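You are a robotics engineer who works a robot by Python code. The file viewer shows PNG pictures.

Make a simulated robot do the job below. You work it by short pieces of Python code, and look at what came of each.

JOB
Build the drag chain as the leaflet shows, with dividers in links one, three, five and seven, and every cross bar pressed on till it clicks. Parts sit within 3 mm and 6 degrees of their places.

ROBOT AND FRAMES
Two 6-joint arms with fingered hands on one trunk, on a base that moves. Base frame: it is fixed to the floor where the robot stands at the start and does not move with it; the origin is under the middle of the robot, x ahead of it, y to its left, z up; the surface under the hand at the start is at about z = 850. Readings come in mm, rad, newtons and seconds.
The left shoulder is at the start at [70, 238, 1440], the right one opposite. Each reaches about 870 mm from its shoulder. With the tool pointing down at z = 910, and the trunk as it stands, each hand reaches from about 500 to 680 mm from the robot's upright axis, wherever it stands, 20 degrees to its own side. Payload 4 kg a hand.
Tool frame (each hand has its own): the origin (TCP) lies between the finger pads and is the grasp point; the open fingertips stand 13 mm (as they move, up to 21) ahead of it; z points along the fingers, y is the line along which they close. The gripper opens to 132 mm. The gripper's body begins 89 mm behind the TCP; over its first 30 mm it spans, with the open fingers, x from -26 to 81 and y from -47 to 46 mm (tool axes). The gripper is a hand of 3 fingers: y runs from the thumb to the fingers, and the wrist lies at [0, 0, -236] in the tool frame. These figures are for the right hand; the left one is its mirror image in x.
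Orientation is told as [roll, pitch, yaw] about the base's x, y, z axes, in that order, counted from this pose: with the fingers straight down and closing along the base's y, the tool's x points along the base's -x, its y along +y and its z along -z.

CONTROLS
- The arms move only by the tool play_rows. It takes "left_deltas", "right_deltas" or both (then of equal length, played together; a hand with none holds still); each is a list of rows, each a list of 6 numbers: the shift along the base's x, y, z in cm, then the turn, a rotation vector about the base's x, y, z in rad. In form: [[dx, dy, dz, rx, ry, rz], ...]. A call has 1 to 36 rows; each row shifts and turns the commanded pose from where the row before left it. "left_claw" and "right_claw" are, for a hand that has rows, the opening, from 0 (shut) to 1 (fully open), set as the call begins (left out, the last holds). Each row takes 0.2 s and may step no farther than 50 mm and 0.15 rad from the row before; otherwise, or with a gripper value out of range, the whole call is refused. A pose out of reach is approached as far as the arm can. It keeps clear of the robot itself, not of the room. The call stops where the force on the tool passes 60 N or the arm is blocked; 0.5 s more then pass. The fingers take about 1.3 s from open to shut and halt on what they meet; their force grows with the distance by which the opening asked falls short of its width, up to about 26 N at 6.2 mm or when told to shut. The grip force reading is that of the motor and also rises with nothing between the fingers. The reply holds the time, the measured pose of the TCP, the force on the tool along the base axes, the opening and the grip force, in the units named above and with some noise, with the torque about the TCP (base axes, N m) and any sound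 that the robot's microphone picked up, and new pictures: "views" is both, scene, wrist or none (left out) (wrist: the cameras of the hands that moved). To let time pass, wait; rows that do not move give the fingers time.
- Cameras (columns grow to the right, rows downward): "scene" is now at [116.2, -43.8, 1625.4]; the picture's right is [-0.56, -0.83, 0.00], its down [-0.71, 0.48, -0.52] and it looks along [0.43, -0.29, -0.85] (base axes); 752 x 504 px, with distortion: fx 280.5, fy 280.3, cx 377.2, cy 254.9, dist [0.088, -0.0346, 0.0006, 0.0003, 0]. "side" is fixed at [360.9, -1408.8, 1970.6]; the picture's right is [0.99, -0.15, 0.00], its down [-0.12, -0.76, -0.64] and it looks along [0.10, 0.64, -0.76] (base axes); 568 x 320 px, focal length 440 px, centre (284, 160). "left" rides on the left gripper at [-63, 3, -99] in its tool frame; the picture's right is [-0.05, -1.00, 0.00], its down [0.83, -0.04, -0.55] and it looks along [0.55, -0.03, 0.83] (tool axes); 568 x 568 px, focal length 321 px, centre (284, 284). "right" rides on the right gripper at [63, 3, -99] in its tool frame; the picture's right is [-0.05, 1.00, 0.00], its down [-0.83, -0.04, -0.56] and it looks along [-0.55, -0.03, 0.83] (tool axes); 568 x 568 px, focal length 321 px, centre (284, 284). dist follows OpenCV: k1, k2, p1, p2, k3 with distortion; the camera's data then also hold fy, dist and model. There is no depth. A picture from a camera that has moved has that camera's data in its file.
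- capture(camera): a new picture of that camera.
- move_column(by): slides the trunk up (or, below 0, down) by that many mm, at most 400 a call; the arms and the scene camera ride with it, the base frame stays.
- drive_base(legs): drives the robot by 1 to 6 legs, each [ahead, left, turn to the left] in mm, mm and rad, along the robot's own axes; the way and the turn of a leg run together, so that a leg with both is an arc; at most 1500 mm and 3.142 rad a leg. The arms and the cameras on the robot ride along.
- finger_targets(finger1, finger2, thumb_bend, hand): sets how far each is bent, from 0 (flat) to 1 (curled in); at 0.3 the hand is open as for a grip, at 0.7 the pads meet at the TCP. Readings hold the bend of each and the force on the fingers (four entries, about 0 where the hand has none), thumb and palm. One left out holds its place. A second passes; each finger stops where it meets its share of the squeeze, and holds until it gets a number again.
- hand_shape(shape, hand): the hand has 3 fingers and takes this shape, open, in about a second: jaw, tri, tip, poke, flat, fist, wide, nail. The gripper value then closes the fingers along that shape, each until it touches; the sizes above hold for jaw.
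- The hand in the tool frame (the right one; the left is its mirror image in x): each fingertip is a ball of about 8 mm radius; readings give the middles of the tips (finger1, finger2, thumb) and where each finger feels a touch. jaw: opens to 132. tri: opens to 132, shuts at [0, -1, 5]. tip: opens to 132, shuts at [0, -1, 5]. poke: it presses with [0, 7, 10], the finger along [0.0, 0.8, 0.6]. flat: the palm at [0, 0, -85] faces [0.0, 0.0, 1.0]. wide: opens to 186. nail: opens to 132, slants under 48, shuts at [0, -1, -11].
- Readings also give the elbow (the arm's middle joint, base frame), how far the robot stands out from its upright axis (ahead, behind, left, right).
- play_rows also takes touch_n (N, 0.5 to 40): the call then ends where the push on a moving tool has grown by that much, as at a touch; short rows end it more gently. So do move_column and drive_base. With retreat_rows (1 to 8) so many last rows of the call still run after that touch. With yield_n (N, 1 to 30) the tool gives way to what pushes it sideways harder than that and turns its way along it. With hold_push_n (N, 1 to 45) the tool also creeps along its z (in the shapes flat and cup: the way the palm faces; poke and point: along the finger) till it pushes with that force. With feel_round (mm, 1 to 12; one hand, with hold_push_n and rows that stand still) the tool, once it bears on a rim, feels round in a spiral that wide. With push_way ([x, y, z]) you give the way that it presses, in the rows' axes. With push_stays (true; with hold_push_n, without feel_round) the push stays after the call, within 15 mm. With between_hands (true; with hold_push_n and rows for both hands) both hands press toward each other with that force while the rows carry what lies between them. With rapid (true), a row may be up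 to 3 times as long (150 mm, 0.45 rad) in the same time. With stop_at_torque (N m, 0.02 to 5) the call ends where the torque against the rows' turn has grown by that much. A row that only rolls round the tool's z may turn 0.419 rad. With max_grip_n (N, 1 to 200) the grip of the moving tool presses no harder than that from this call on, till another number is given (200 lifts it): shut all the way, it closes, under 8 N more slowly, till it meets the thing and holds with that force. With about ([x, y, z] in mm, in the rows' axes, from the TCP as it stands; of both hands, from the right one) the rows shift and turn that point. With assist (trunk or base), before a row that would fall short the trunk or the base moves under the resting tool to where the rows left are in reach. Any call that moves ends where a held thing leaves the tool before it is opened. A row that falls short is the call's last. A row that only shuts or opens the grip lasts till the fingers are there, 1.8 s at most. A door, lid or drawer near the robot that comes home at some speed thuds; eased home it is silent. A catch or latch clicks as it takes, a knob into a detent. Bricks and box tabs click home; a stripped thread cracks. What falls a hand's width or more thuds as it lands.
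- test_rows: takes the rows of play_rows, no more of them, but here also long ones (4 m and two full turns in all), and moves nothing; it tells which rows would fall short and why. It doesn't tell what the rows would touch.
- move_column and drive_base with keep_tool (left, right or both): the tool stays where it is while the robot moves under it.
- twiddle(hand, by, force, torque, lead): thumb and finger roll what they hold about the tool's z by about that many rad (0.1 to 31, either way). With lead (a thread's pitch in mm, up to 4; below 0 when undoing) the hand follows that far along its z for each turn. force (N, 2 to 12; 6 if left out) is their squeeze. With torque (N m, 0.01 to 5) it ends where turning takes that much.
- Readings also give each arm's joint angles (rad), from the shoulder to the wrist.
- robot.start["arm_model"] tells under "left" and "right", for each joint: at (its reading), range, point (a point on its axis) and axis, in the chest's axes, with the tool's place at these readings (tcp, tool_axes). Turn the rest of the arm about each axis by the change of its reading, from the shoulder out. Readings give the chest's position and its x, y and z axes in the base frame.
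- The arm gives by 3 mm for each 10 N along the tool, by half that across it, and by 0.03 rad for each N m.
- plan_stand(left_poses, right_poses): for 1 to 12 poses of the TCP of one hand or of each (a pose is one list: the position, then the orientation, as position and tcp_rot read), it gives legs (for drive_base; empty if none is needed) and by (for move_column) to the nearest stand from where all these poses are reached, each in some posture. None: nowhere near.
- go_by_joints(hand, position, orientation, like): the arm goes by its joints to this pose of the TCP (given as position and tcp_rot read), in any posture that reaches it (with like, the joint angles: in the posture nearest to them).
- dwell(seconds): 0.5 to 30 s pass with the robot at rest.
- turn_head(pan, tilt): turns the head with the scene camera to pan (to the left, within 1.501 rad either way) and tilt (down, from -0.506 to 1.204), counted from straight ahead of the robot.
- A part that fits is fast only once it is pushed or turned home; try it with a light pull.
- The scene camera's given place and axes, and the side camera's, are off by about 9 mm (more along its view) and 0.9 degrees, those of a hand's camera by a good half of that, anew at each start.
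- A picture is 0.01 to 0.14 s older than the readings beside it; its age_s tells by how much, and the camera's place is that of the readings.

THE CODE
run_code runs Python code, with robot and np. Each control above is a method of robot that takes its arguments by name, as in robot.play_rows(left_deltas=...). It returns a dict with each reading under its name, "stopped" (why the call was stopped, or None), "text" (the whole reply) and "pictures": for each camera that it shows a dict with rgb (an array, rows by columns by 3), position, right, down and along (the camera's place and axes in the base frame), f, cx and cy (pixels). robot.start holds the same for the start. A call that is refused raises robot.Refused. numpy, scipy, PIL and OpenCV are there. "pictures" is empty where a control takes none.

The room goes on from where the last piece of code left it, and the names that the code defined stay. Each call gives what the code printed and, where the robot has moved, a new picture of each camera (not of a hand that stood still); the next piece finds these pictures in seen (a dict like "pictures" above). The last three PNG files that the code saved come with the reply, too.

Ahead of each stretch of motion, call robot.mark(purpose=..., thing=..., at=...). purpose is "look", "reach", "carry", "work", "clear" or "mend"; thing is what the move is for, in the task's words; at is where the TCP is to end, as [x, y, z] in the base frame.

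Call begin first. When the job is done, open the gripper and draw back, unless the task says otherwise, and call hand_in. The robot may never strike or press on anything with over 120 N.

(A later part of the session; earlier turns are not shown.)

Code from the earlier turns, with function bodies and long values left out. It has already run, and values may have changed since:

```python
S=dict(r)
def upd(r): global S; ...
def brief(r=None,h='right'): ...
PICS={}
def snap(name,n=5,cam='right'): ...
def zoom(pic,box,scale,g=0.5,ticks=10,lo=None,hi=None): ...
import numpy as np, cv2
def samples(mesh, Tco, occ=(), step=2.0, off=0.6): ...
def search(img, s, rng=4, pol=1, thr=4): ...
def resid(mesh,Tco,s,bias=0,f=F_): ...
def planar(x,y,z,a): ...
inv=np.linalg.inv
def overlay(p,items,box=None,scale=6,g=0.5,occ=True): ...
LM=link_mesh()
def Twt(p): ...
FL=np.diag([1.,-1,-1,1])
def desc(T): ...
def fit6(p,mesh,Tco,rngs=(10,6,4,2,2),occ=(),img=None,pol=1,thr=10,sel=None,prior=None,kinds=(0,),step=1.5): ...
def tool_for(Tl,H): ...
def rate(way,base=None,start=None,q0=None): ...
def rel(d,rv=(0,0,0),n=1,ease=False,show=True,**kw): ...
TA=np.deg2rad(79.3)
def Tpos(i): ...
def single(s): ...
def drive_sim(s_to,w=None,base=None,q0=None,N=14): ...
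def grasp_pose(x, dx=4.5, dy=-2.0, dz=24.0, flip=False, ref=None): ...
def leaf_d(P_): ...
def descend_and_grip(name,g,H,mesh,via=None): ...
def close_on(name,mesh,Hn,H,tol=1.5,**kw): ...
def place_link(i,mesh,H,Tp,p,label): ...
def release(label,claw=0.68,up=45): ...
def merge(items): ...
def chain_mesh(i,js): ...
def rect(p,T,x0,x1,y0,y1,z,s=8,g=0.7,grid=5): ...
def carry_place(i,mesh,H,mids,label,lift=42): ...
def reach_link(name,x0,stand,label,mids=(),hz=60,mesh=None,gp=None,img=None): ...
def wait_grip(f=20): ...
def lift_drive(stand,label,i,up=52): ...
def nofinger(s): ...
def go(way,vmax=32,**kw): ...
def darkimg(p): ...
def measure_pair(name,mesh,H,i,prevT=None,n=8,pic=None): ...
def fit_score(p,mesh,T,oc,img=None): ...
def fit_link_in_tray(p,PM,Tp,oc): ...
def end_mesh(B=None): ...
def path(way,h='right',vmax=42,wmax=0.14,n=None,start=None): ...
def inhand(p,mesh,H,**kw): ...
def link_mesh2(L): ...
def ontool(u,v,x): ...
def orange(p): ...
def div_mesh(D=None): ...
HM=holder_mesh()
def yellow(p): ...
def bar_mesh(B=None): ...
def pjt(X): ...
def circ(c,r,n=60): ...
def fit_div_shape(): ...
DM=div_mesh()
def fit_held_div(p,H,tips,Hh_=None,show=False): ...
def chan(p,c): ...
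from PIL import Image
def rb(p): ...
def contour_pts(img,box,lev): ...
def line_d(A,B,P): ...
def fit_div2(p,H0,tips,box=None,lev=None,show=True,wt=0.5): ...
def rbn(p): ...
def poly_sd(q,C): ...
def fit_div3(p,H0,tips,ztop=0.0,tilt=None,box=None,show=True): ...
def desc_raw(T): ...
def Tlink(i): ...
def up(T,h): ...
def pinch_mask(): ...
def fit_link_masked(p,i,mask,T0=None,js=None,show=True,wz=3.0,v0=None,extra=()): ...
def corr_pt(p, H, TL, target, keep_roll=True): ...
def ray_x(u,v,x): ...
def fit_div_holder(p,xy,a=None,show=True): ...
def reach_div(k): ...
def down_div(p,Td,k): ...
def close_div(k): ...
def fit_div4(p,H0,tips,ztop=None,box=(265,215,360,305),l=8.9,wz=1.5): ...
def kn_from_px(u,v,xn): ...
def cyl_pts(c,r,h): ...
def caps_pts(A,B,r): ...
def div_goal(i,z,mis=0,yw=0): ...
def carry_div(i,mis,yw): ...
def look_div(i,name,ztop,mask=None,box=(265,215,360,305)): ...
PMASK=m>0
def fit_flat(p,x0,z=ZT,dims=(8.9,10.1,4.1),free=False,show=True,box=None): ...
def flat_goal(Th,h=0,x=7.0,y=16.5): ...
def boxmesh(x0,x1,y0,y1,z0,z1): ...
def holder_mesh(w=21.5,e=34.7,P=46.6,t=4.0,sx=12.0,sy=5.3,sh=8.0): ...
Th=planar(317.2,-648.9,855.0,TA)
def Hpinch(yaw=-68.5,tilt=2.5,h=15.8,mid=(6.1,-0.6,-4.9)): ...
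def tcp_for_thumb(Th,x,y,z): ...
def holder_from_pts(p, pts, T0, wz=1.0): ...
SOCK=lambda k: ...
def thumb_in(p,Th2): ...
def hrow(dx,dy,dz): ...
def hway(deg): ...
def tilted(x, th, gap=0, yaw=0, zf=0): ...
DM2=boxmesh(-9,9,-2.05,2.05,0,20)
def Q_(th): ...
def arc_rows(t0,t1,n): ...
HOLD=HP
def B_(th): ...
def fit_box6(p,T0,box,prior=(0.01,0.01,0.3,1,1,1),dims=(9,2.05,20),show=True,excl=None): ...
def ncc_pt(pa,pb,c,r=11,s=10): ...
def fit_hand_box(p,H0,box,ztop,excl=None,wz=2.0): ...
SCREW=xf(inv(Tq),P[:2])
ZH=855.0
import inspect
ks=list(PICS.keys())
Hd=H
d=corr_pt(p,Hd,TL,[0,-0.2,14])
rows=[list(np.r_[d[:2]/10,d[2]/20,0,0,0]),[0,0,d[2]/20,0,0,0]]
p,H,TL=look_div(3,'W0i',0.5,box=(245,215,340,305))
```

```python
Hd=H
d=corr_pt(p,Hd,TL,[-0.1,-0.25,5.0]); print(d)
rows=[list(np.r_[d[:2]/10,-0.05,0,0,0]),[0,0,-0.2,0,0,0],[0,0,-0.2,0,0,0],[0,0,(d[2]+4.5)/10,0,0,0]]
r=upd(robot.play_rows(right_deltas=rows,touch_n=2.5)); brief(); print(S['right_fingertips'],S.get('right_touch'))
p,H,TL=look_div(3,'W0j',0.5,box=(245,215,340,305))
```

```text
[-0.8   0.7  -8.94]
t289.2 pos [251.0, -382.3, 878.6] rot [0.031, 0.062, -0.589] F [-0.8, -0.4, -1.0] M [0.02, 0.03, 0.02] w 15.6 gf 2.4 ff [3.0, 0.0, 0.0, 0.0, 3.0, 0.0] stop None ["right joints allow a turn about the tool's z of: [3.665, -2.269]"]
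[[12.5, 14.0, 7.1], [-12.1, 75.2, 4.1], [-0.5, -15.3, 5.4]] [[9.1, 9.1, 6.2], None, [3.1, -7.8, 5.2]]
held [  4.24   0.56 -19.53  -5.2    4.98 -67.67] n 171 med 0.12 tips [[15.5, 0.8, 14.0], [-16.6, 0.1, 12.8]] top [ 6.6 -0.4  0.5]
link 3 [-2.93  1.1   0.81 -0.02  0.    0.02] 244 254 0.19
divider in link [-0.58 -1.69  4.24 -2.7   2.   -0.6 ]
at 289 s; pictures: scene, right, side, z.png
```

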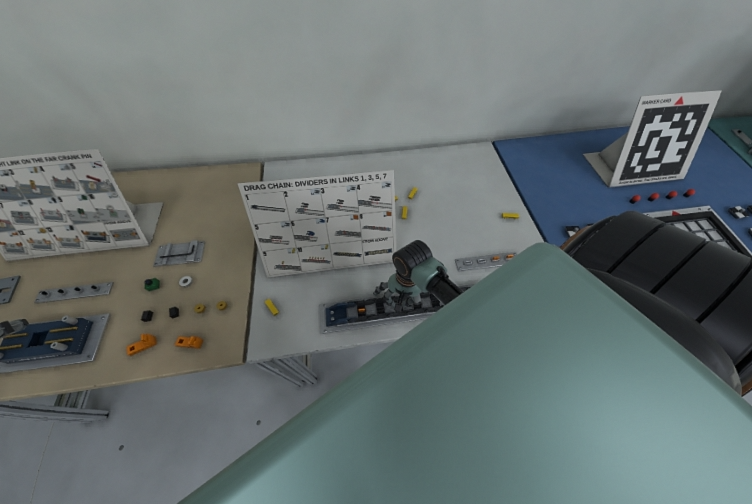

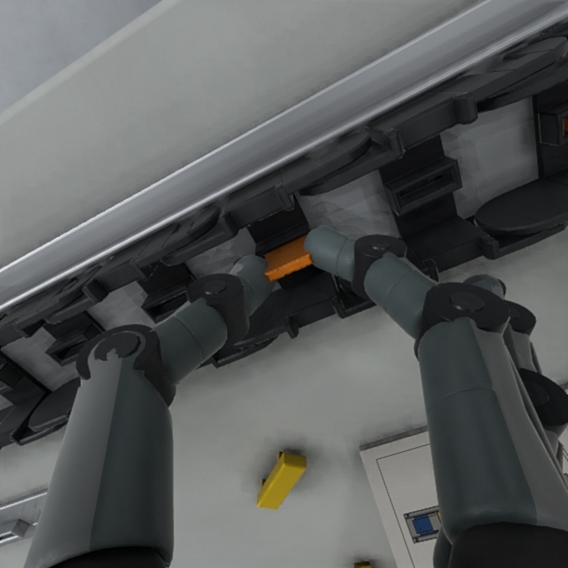

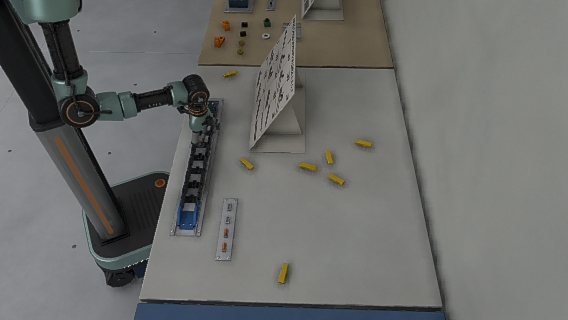

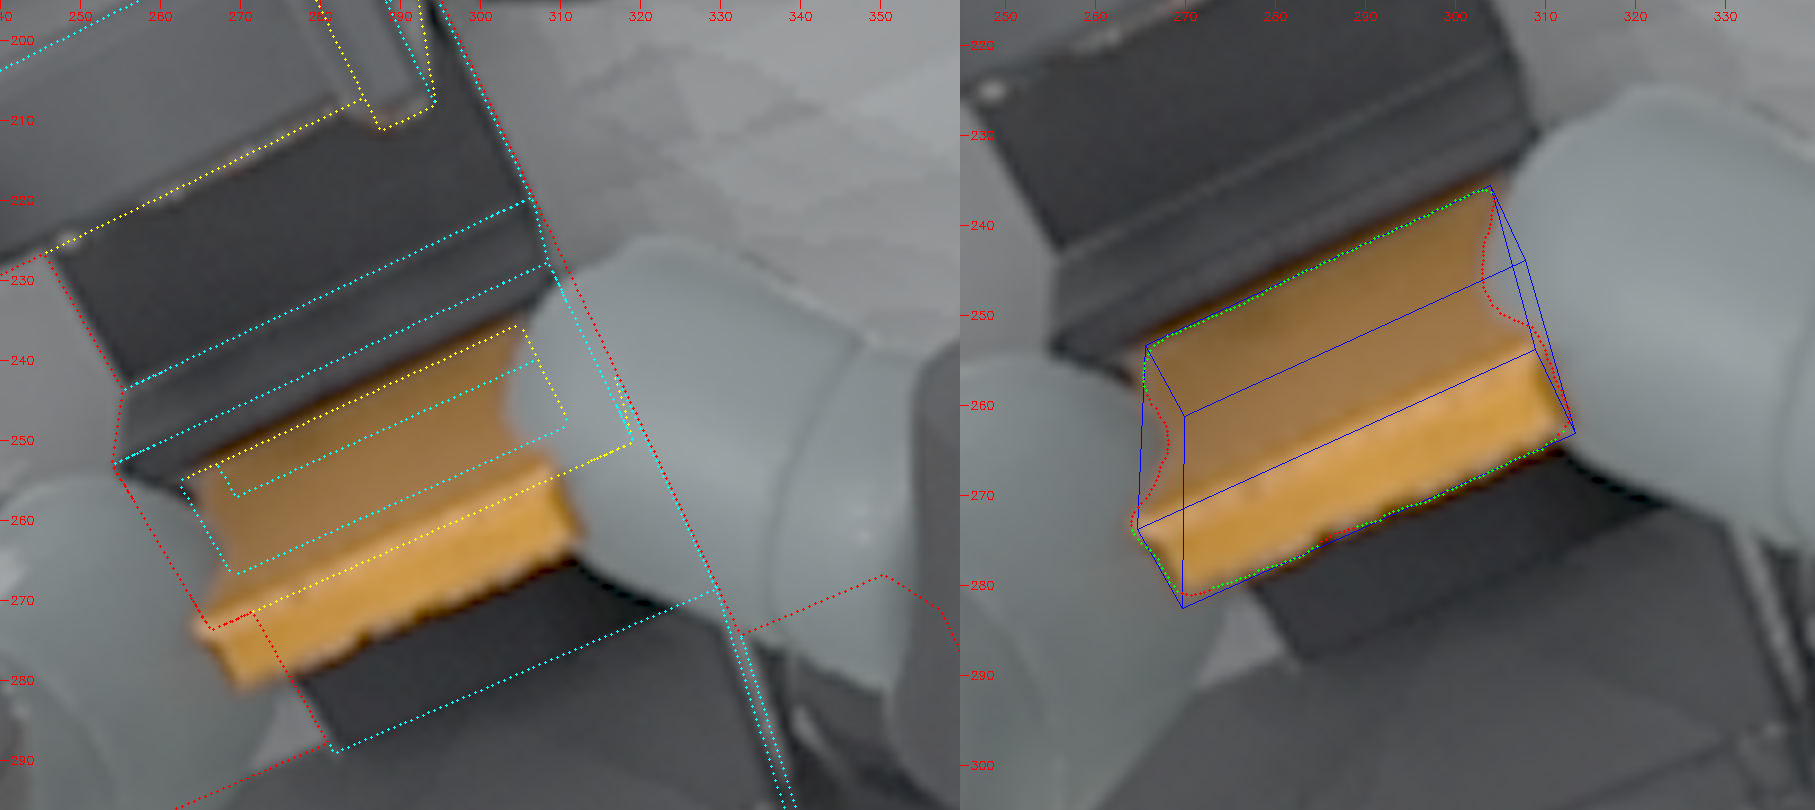

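```python
r=upd(robot.play_rows(right_deltas=[[0,0,-0.13,0,0,0]],touch_n=2)); brief()
p0=np.array(S['right_position'])
robot.mark(purpose='clear',thing='divider in link three',at=list(p0+[0,0,28]))
r=upd(robot.finger_targets(finger1=0.60,thumb_bend=0.64,hand='right')); brief(); print(S['right_fingertips'],S.get('right_touch'))
p=snap('W0k',4)
Image.fromarray(zoom(p,[170,150,420,350],4).astype(np.uint8)).save('z.png')
```

```text
t289.8 pos [251.7, -382.9, 878.1] rot [0.031, 0.062, -0.589] F [0.6, 0.6, 0.9] M [-0.02, 0.03, -0.04] w 15.6 gf 4.0 ff [3.8, 0.1, 0.0, 0.0, 3.3, 0.1] stop None ["right joints allow a turn about the tool's z of: [3.665, -2.269]"]
t291.0 pos [251.6, -383.0, 877.9] rot [0.031, 0.062, -0.589] F [0.1, 0.1, -0.6] M [-0.01, -0.02, 0.01] w 27.8 gf 0.0 ff [0.0, 0.0, 0.0, 0.0, 0.0, 0.0] stop None []
[[11.9, 22.3, 6.3], [-12.1, 75.2, 4.1], [0.2, -19.1, 5.3]] None
at 291 s; pictures: scene, right, side, z.png
```

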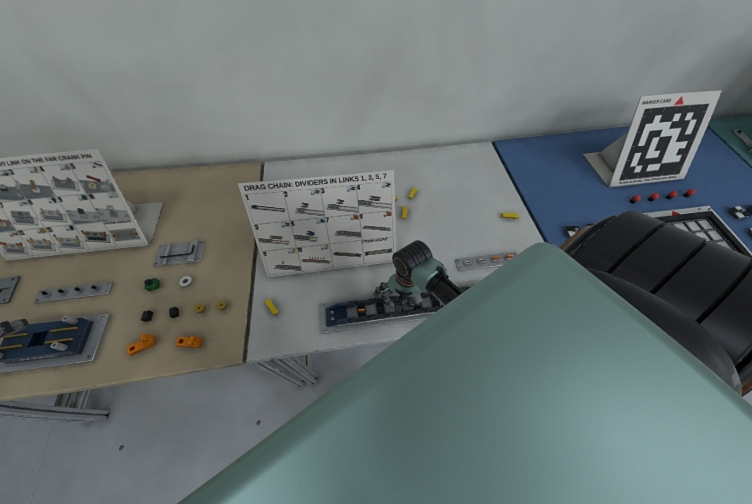

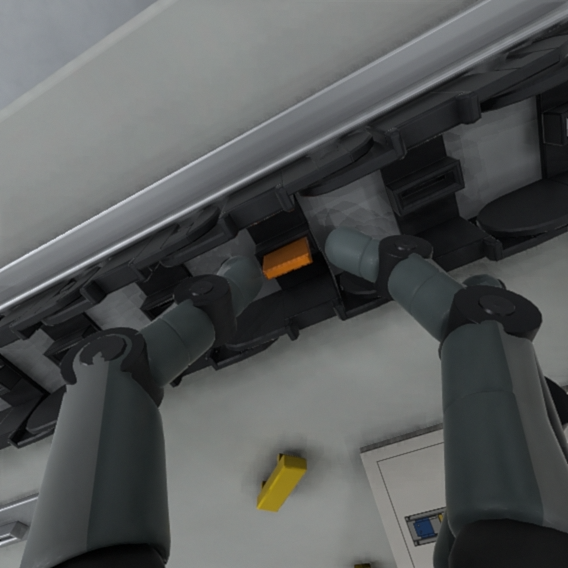

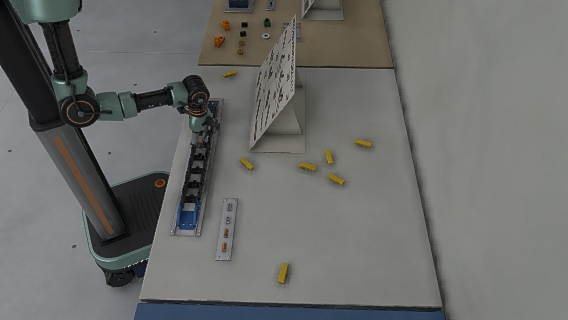

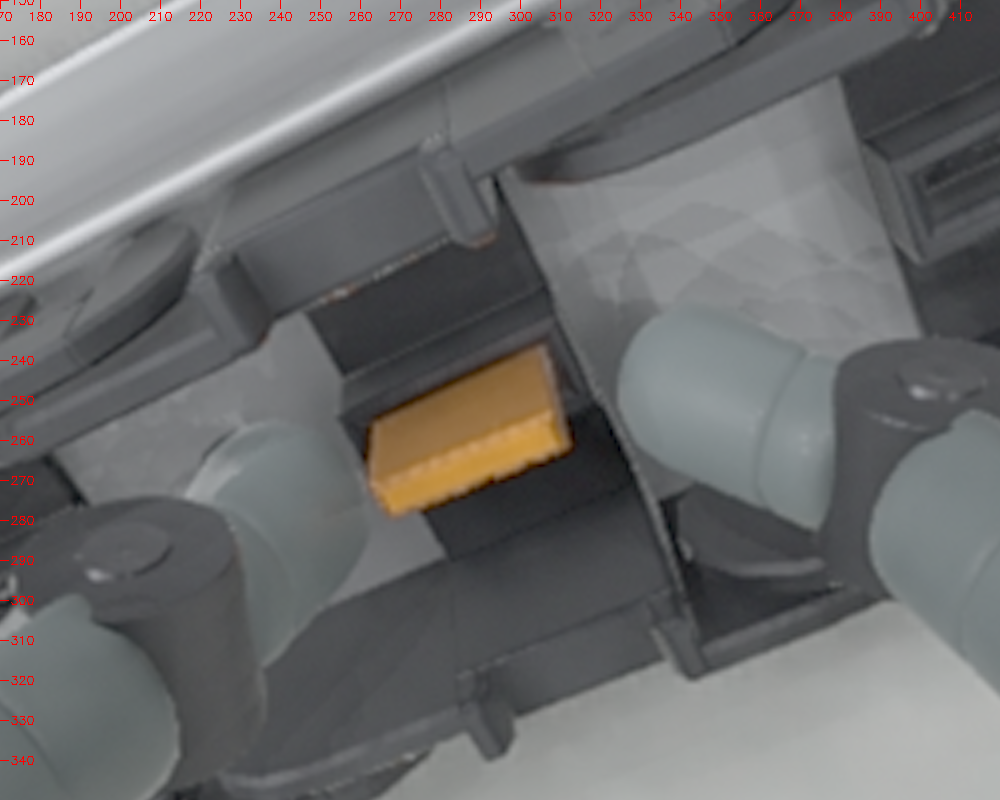

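```python
HG=Hpinch(yaw=-67.5,tilt=2,h=16.9,mid=(5.9,0,-4.8))
def reach_div2(k,xy,label):
    Td=planar(xy[0],xy[1],ZH,TA); g=tool_for(Td,HG); gh=g+[0,0,19,0,0,0]
    p0=np.r_[S['right_position'],S['right_tcp_rot']]; dv=gh[:2]-p0[:2]; dv/=np.linalg.norm(dv)
    way=[np.r_[p0[:2]+dv*30,914,p0[3:]],np.r_[gh[:2]-dv*30,912,gh[3:]],gh]
    print(g.round(3),rate(way))
    robot.mark(purpose='reach',thing=label,at=list(g[:3]))
    go(way,vmax=36,check=True)
    p=snap('W%da'%k,5); Td=fit_div_holder(p,xy); print('in hand',desc(FL@inv(Twt(p))@Td))
    return p,Td
rel([0,0,27],n=3,ease=True)
p=snap('W0l',4); TL=fit_link_masked(p,3,PMASK,wz=0.7)
Image.fromarray(overlay(p,[(DM2,TL@planar(0,0,3,0))],box=[240,180,360,280],scale=8).astype(np.uint8)).save('z2.png')
p,Td=reach_div2(2,[299.8,-740.5],'divider for link five')
Image.fromarray(overlay(p,[(DM,Td)],box=[200,170,400,330],scale=5).astype(np.uint8)).save('z.png')
```

```text
t291.9 pos [251.7, -382.1, 904.9] rot [0.03, 0.059, -0.589] F [0.6, -0.1, -0.1] M [-0.01, -0.01, -0.01] w 29.7 gf 0.0 ff [0.0, 0.0, 0.0, 0.0, 0.0, 0.0] stop None ["right joints allow a turn about the tool's z of: [3.665, -2.269]"]
link 3 [-2.34  0.25 -0.76 -0.01 -0.   -0.17] 193 213 0.15
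[ 304.71 -743.89  876.62    0.03    0.01   -0.58] {'n': 11, 'err': 0.1, 'q1': -0.41, 'q2': (0.25, 0.99), 'q4': (0.95, 1.81), 'q6': -1.54, 'q7': (-1.3, -0.61), 'arm': 213, 'hand': 90}
t295.2 pos [305.3, -744.6, 896.7] rot [0.038, 0.015, -0.581] F [-0.5, 0.3, 0.3] M [-0.02, -0.02, -0.01] w 29.7 gf 0.1 ff [0.1, 0.0, 0.0, 0.1, 0.0, 0.0] stop None ["right joints allow a turn about the tool's z of: [4.189, -1.571]"]
divider [ 300.7 -739.7] 79.0 138 0.09
in hand [  7.74   0.08 -42.65   0.09   2.28 -67.64]
at 295 s; pictures: scene, right, side, z2.png, z.png
```

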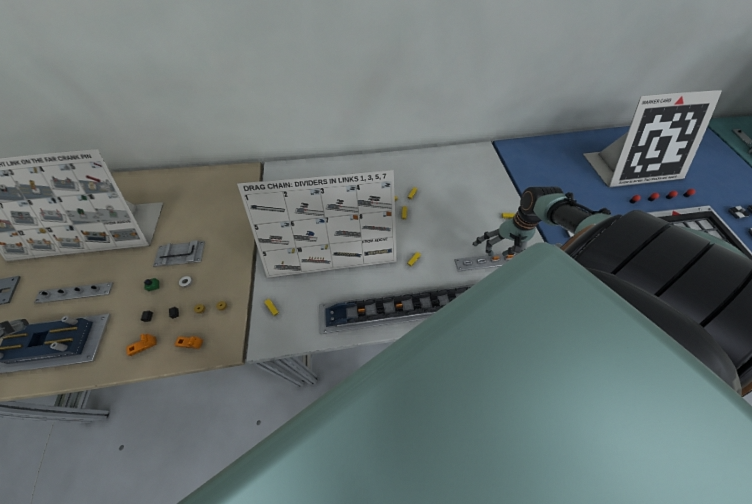

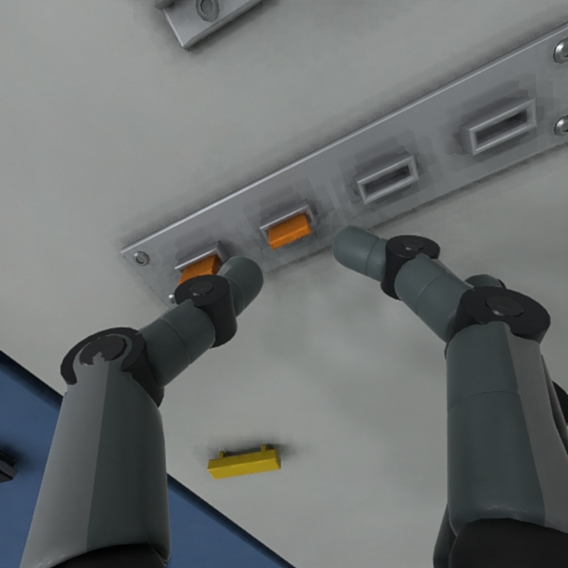

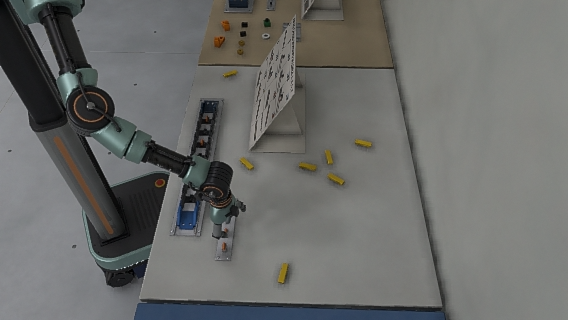

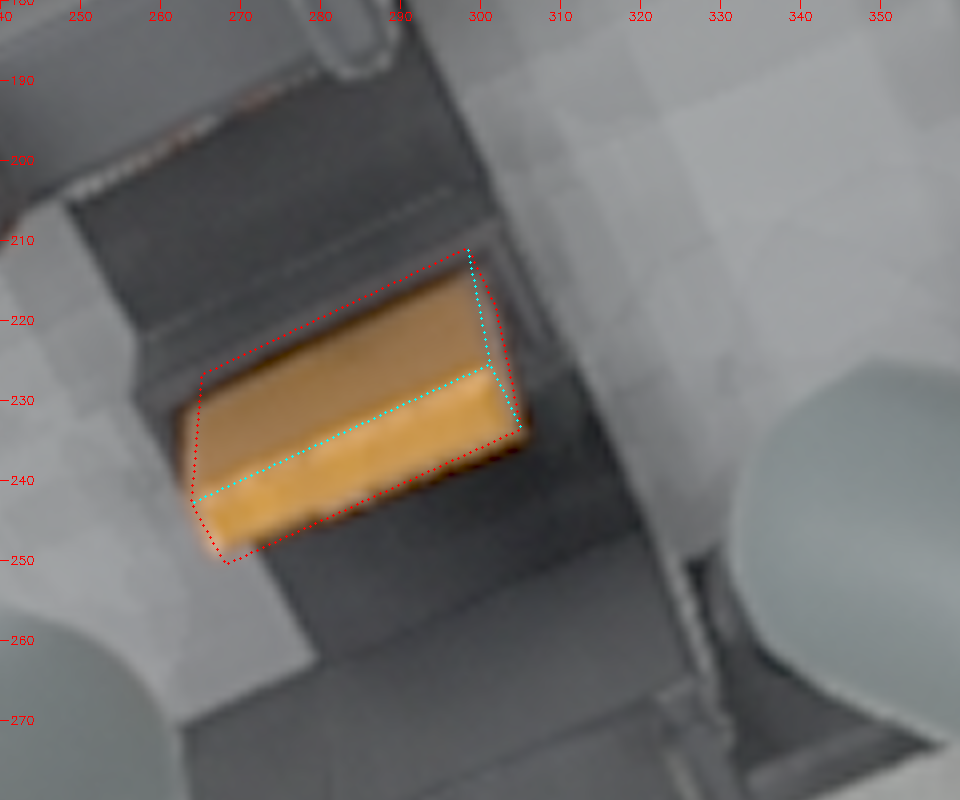

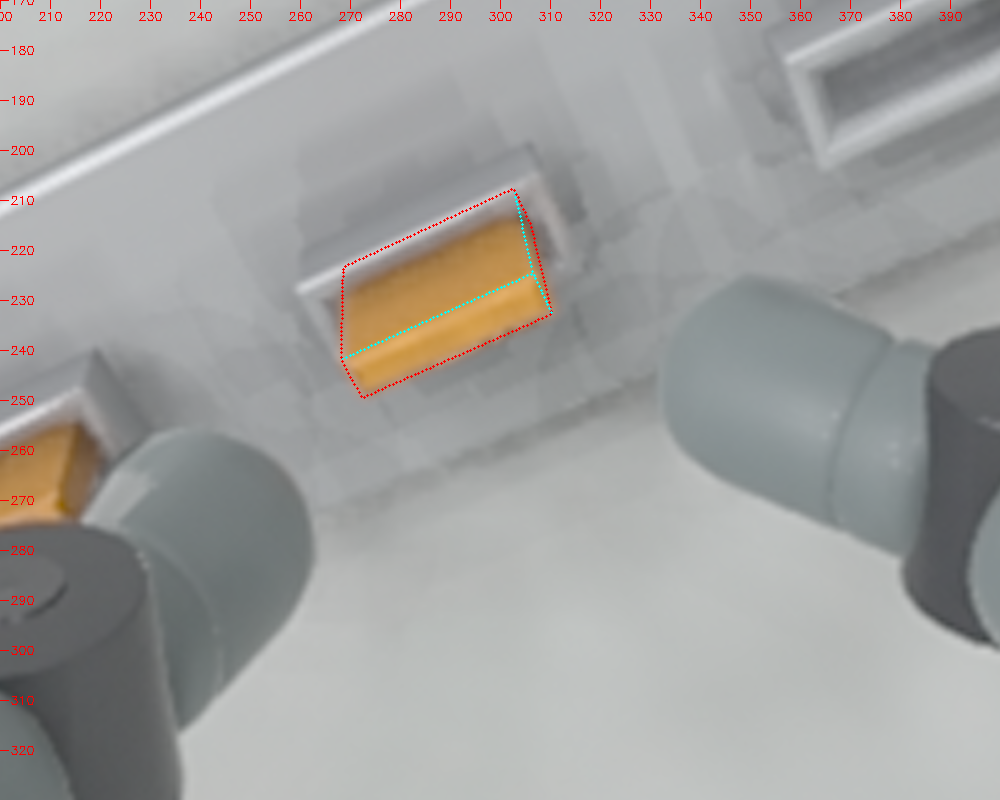

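```python
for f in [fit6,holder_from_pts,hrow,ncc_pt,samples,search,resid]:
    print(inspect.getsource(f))
print(SCREW,HOLD if not isinstance(HOLD,np.ndarray) else HOLD.round(1), desc(Th) if isinstance(Th,np.ndarray) else Th, HM.edg.shape)
```

```text
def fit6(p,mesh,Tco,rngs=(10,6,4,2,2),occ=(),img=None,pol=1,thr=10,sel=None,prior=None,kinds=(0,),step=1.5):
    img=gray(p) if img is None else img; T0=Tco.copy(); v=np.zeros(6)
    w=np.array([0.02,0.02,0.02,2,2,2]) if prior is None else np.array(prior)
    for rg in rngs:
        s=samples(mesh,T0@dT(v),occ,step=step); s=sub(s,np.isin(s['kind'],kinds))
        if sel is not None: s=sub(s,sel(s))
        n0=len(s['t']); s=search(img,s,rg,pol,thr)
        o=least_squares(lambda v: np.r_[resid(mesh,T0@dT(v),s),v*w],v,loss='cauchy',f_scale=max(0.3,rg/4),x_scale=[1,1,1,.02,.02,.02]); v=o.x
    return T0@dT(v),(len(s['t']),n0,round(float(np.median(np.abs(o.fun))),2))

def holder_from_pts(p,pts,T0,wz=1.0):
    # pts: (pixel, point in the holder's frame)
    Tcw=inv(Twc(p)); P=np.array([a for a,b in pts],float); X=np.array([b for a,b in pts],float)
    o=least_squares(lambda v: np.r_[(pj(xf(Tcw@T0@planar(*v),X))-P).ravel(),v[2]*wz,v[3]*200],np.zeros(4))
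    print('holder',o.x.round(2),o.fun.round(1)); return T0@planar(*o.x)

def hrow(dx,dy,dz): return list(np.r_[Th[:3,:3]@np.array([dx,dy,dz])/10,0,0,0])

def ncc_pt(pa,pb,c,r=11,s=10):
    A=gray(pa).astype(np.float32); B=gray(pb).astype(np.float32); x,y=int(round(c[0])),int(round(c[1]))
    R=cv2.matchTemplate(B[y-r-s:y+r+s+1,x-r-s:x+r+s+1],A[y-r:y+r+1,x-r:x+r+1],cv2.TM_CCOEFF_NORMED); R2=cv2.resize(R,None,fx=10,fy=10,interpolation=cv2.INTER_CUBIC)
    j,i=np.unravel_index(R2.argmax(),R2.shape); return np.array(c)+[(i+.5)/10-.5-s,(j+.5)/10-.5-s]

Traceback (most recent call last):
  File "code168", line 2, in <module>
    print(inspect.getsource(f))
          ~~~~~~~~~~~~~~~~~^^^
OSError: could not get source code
at 295 s; pictures: none, as the robot has not moved
```

```python
print(SCREW); print(HOLD); print(desc(Th))
ims=[]
for k,pts in [('W0g',[(333,168),(351,224),(8,317),(44,349)]),('W2a',[(558,50),(558,125),(141,258),(172,298)])]:
    row=[zoom(PICS[k],[x-14,y-14,x+14,y+14],10,0.8,ticks=5) for x,y in pts]
    ims.append(np.hstack(row))
Image.fromarray(np.vstack(ims).astype(np.uint8)).save('z.png')
```

```text
[[ 28.55  13.82   1.5 ]
 [ 28.4  -13.87   1.5 ]]
<Mesh object at 0x7f01a709d730>
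[ 317.2 -648.9  855.     0.     0.    79.3]
at 295 s; pictures: z.png
```

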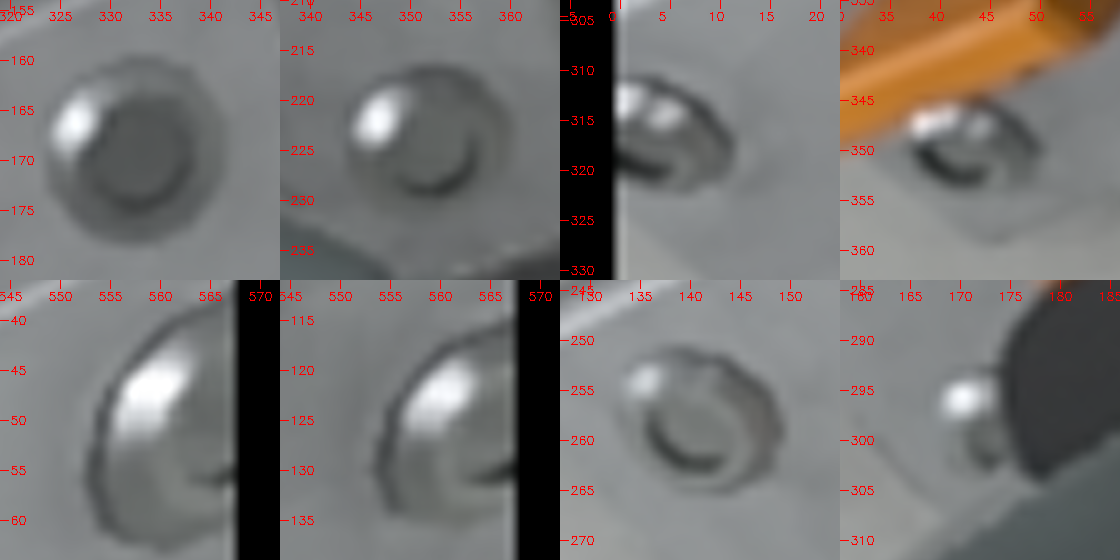

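```python
L_=-(3*46.6+28.5)
A=holder_from_pts(PICS['W0g'],[((332.3,169.2),(28.5,13.85,1.5)),((352,224.5),(28.5,-13.85,1.5)),((3,318),(L_,13.85,1.5)),((42.3,350),(L_,-13.85,1.5))],Th,wz=0.05)
print(desc(FL@inv(Twt(PICS['W0g']))@A))
B=holder_from_pts(PICS['W2a'],[((567.5,50.5),(28.5,13.85,1.5)),((568,126),(28.5,-13.85,1.5)),((140.3,258.5),(L_,13.85,1.5))],Th,wz=0.05)
print(desc(FL@inv(Twt(PICS['W2a']))@B@planar(-93.2,0,0,0)))
for k in ['W0f','W0g','W2a']: print(k,Twt(PICS[k])[:3,3])
```

```text
holder [-0.85  0.85 -0.89  0.  ] [ 0.5  0.7 -0.2 -0.4  0.1 -0.2 -0.4 -0.1 -0.   0.9]
[  6.29   0.86 -43.68   0.02   1.63 -68.97]
holder [ 1.05 -0.93 -0.86 -0.  ] [ 0.7  0.4 -0.8 -0.7  0.   0.4 -0.  -0.5]
[  7.73   0.01 -43.51   0.1    2.28 -67.46]
W0f [ 322.23 -652.39  877.31]
W0g [ 321.78 -653.35  897.74]
W2a [ 306.83 -745.5   897.51]
at 295 s; pictures: none, as the robot has not moved
```

```python
Tg=Twt(PICS['W0g']).copy(); Tg[2,3]-=22
Hgood=FL@inv(Tg)@A; print(desc(Hgood))
p=PICS['W2a']; Ts=B@planar(-93.2,0,0,0)
d=Ts[:3,3]-(Twt(p)@FL@Hgood)[:3,3]; print(d)
ZH0=ZH; ZH=Ts[2,3]; Td=fit_div_holder(p,Ts[:2,3]); ZH=ZH0; print(Ts[:3,3])
d2=Td[:3,3]-(Twt(p)@FL@Hgood)[:3,3]; print(d2)
d=(d+d2)/2
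rows=[list(np.r_[d[:2]/10,d[2]/20,0,0,0]),[0,0,d[2]/20,0,0,0]]
r=upd(robot.play_rows(right_deltas=rows,touch_n=3)); brief()
p=snap('W2b',5); Td=fit_div_holder(p,Td[:2,3]); print('in hand',desc(FL@inv(Twt(p))@Td))
Image.fromarray(np.hstack([zoom(PICS[k],[230,200,360,310],6) for k in ['W0c','W2b']]).astype(np.uint8)).save('z.png')
```

```text
[  6.51   0.27 -21.69   0.02   1.63 -68.97]
[ -0.68   1.73 -21.78]
divider [ 301.1 -739.9] 78.9 137 0.1
[ 300.76 -739.58  854.14]
[ -0.38   1.4  -21.78]
t296.5 pos [303.9, -741.3, 875.9] rot [0.038, 0.017, -0.581] F [-0.2, 0.0, 0.0] M [-0.02, 0.03, -0.01] w 29.7 gf 0.1 ff [0.0, 0.1, 0.1, 0.1, 0.0, 0.0] stop None ["right joints allow a turn about the tool's z of: [4.363, -1.571]"]
divider [ 301.  -739.8] 79.4 160 0.09
in hand [  3.22   0.7  -21.33   0.09   2.25 -67.12]
at 296 s; pictures: scene, right, side, z.png
```

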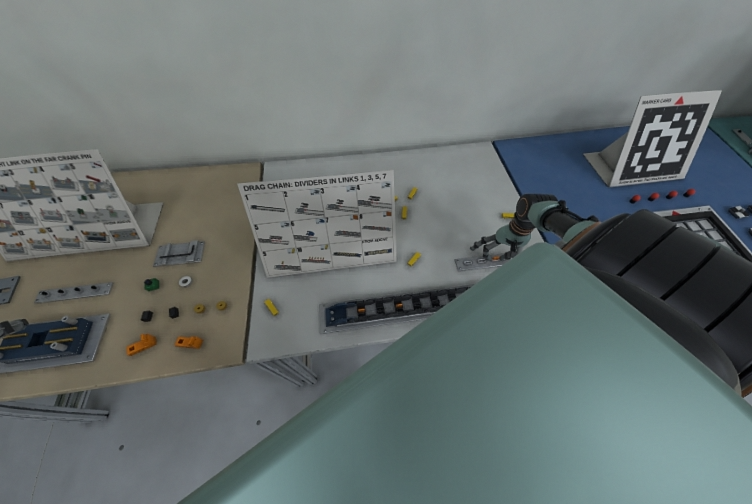

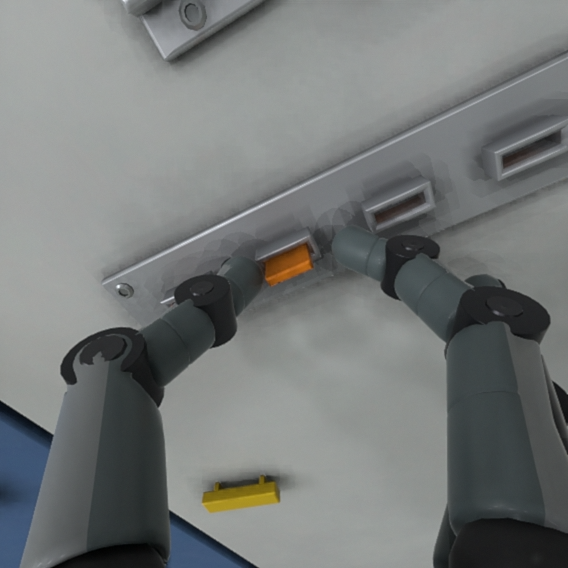

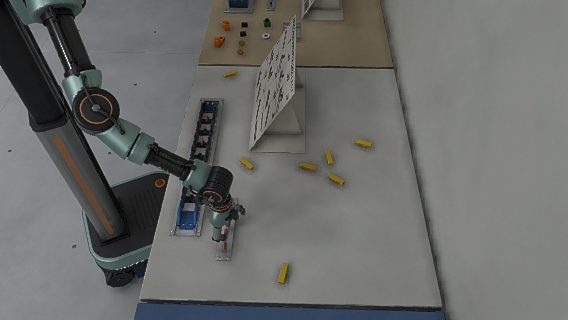

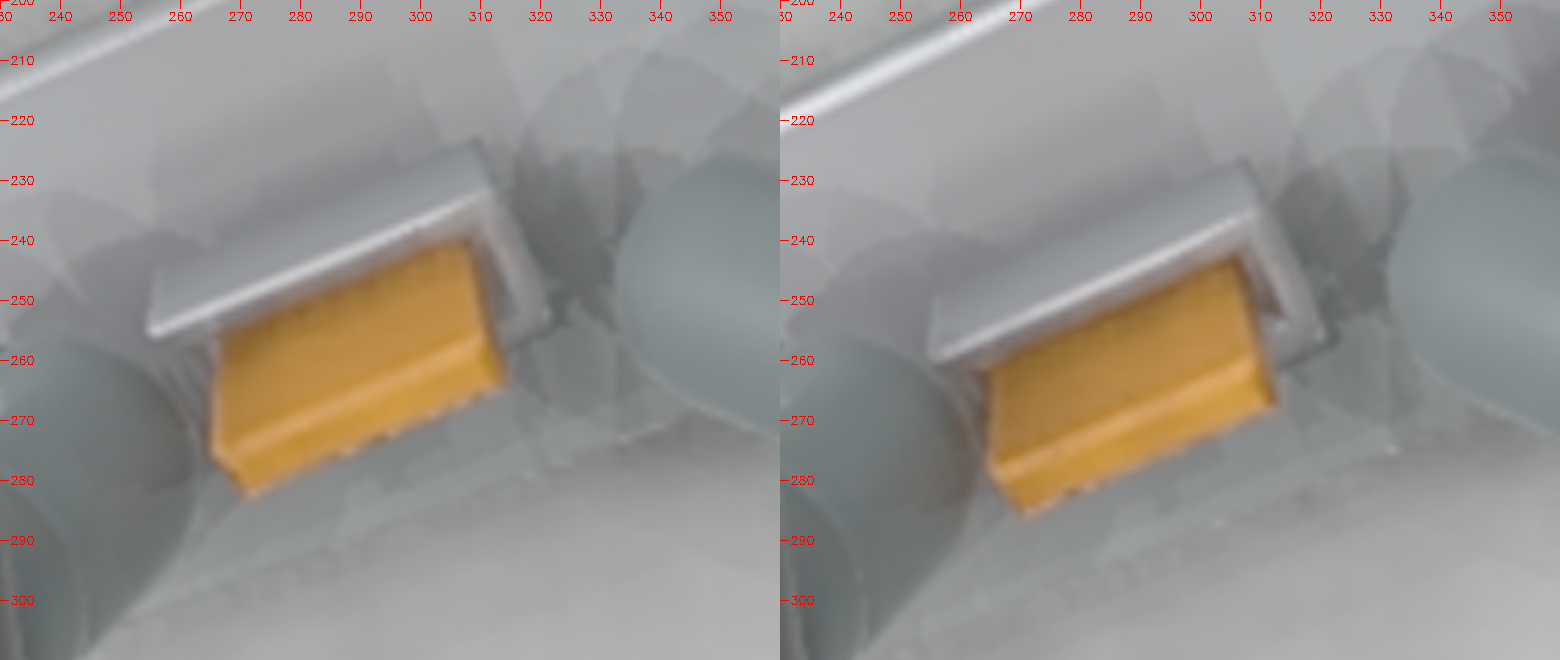

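```python
Ud=np.array([np.sin(TA),-np.cos(TA),0]); Vd=np.array([np.cos(TA),np.sin(TA),0])
rel(Ud*2.1-Vd*0.2)
p=snap('W2c',5); Td=fit_div_holder(p,Td[:2,3]); print('in hand',desc(FL@inv(Twt(p))@Td))
Image.fromarray(np.hstack([zoom(PICS[k],[230,200,360,310],6) for k in ['W0f','W2c']]).astype(np.uint8)).save('z.png')
```

```text
t297.0 pos [306.4, -743.7, 873.5] rot [0.038, 0.017, -0.581] F [-0.1, -0.4, -0.9] M [0.0, 0.0, -0.01] w 29.7 gf 0.1 ff [0.0, 0.0, 0.0, 0.1, 0.0, 0.0] stop None ["right joints allow a turn about the tool's z of: [4.363, -1.571]"]
divider [ 300.7 -739.3] 79.3 165 0.15
in hand [  7.5    0.69 -18.51   0.02   2.34 -67.31]
at 297 s; pictures: scene, right, side, z.png
```

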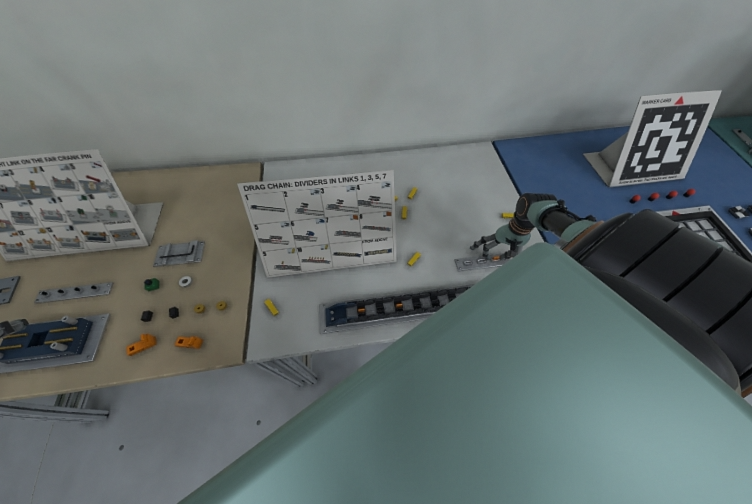

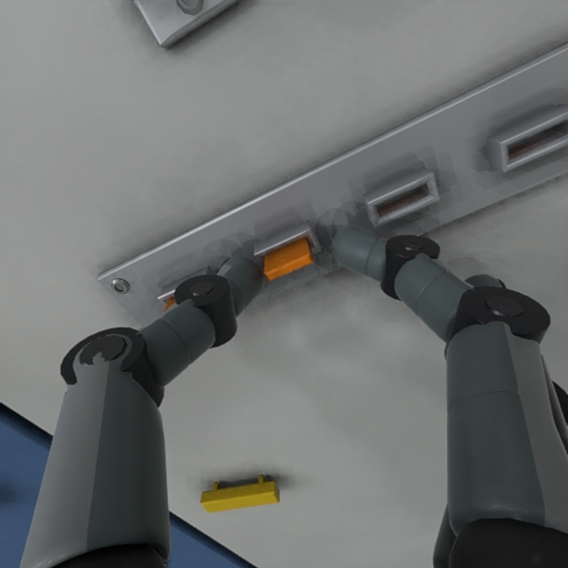

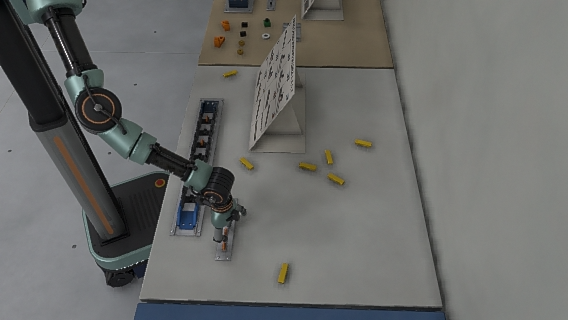

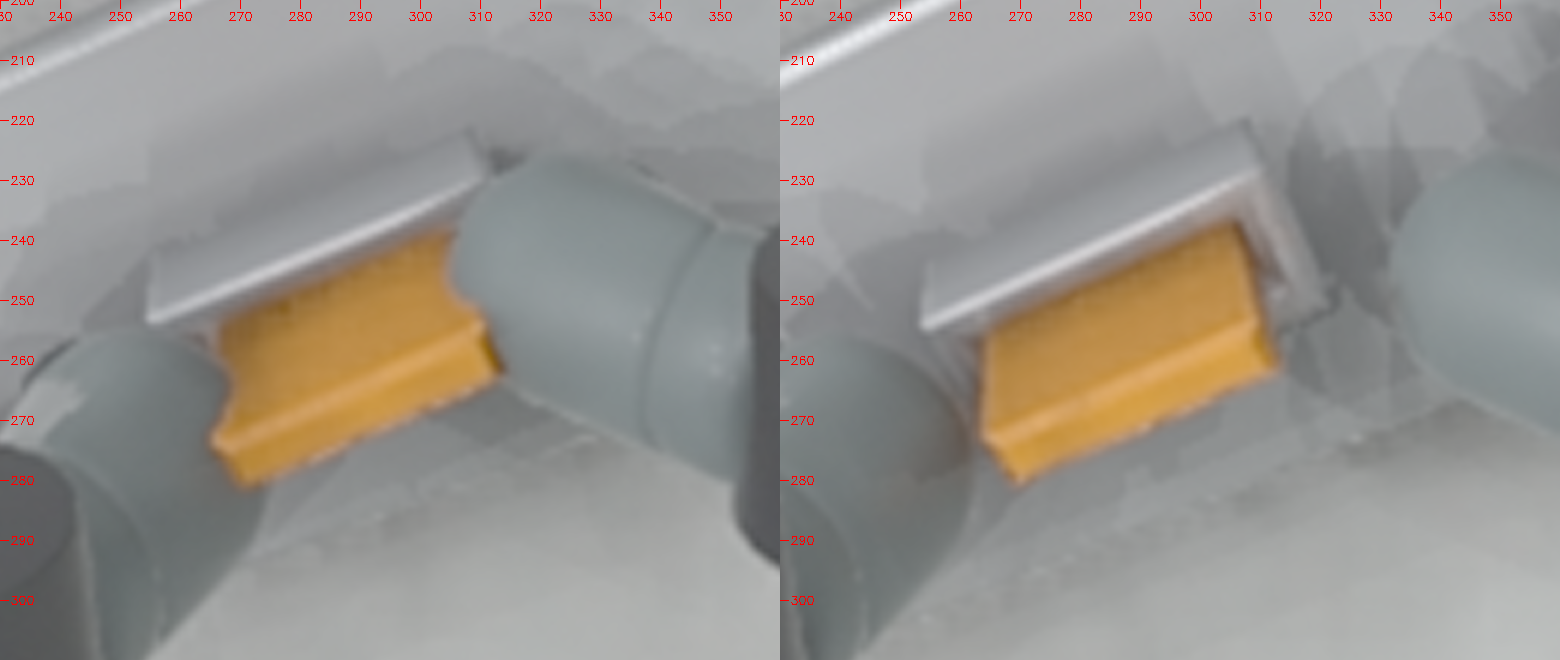

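```python
r=upd(robot.finger_targets(finger1=0.70,thumb_bend=0.672,hand='right')); brief(); print(S['right_fingertips'],S.get('right_touch'),S.get('right_bend'))
r=upd(robot.dwell(seconds=0.5)); brief(); print(S['right_fingertips'],S.get('right_touch'),S.get('right_bend'),r['right_mean force'])
p=snap('W2d',5)
Image.fromarray(np.hstack([zoom(PICS[k],[230,200,360,310],6) for k in ['W0f','W2d']]).astype(np.uint8)).save('z.png')
```

```text
t298.2 pos [305.2, -743.3, 875.2] rot [0.034, 0.013, -0.58] F [0.2, -0.8, 1.6] M [0.01, 0.01, -0.04] w 17.3 gf 2.5 ff [1.6, 0.1, 0.0, 0.1, 3.4, 0.1] stop None []
[[11.8, 17.0, 6.9], [-12.1, 75.2, 4.1], [0.3, -11.8, 2.3]] [[7.9, 12.0, 9.8], None, [2.1, -8.3, 7.7]] [0.64, 0.28, 0.67]
t298.9 pos [306.5, -742.1, 875.0] rot [0.037, 0.014, -0.581] F [1.3, 0.4, 3.2] M [-0.01, 0.02, -0.01] w 19.4 gf 2.0 ff [1.6, 0.1, 0.0, 0.0, 2.3, 0.0] stop None []
[[11.5, 15.9, 7.3], [-12.1, 75.2, 4.1], [0.5, -16.6, 6.3]] [[10.4, 10.9, 12.4], None, [1.7, -12.0, 11.9]] [0.65, 0.28, 0.67] [0.98, 0.05, 2.21]
at 299 s; pictures: scene, right, side, z.png
```

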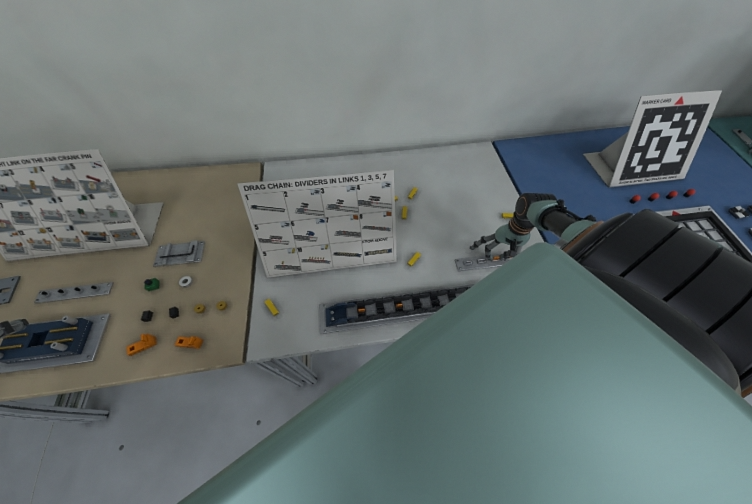

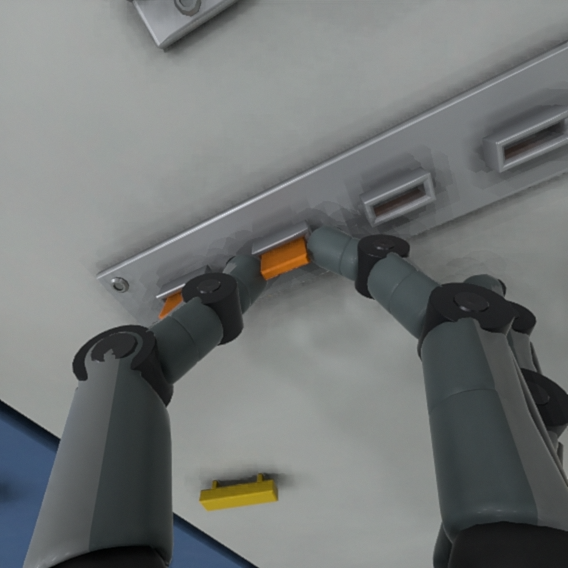

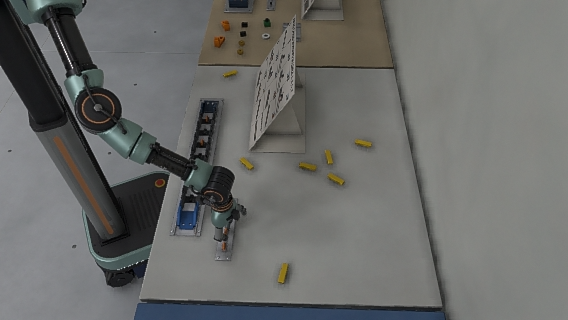

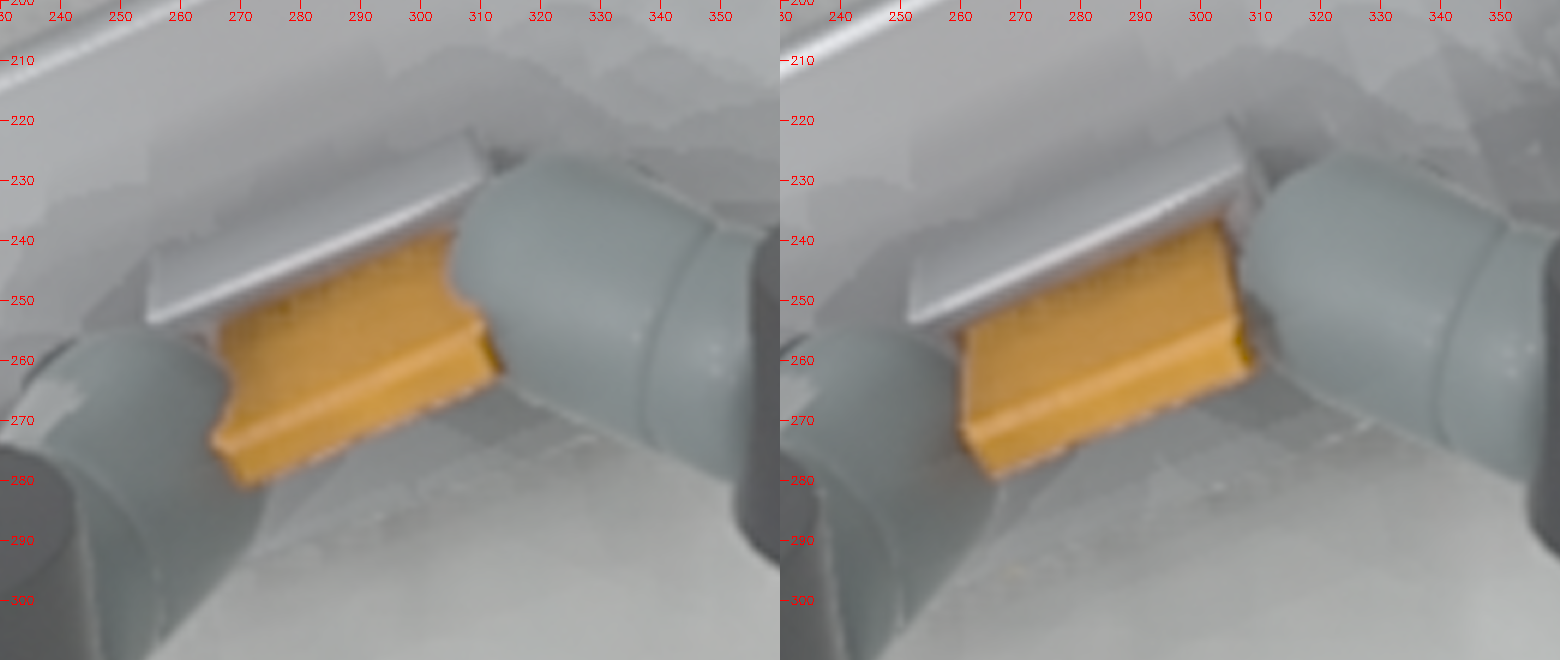

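```python
r=upd(robot.play_rows(right_deltas=[[0,0,0.07,0,0,0],[0,0,0.07,0,0,0]])); brief(); print(S['right_fingertips'],S.get('right_touch'),S.get('right_bend'))
r=upd(robot.finger_targets(finger1=0.70,thumb_bend=0.672,hand='right')); brief(); print(S['right_fingertips'],S.get('right_touch'),S.get('right_bend'))
p=snap('W2e',5)
Image.fromarray(np.hstack([zoom(PICS[k],[230,200,360,310],6) for k in ['W0f','W2e']]).astype(np.uint8)).save('z.png')
```

```text
t299.7 pos [305.3, -743.2, 876.0] rot [0.037, 0.014, -0.581] F [0.5, -0.5, 1.6] M [0.01, 0.0, 0.0] w 18.9 gf 1.5 ff [1.3, 0.1, 0.0, 0.1, 1.0, 0.0] stop None ["right joints allow a turn about the tool's z of: [4.363, -1.571]"]
[[11.7, 13.7, 6.5], [-12.1, 75.2, 4.1], [0.5, -16.6, 6.3]] [[10.2, 10.2, 11.0], None, [1.9, -11.9, 11.3]] [0.66, 0.28, 0.67]
t300.8 pos [305.1, -743.4, 876.1] rot [0.037, 0.014, -0.581] F [0.4, 0.1, 1.6] M [0.0, -0.03, 0.03] w 15.6 gf 3.5 ff [3.7, 0.0, 0.1, 0.0, 3.4, 0.1] stop None []
[[12.1, 15.0, 6.7], [-12.1, 75.2, 4.1], [-0.1, -13.8, 3.9]] [[9.7, 9.5, 7.6], None, [3.1, -8.0, 5.7]] [0.65, 0.28, 0.68]
at 301 s; pictures: scene, right, side, z.png
```

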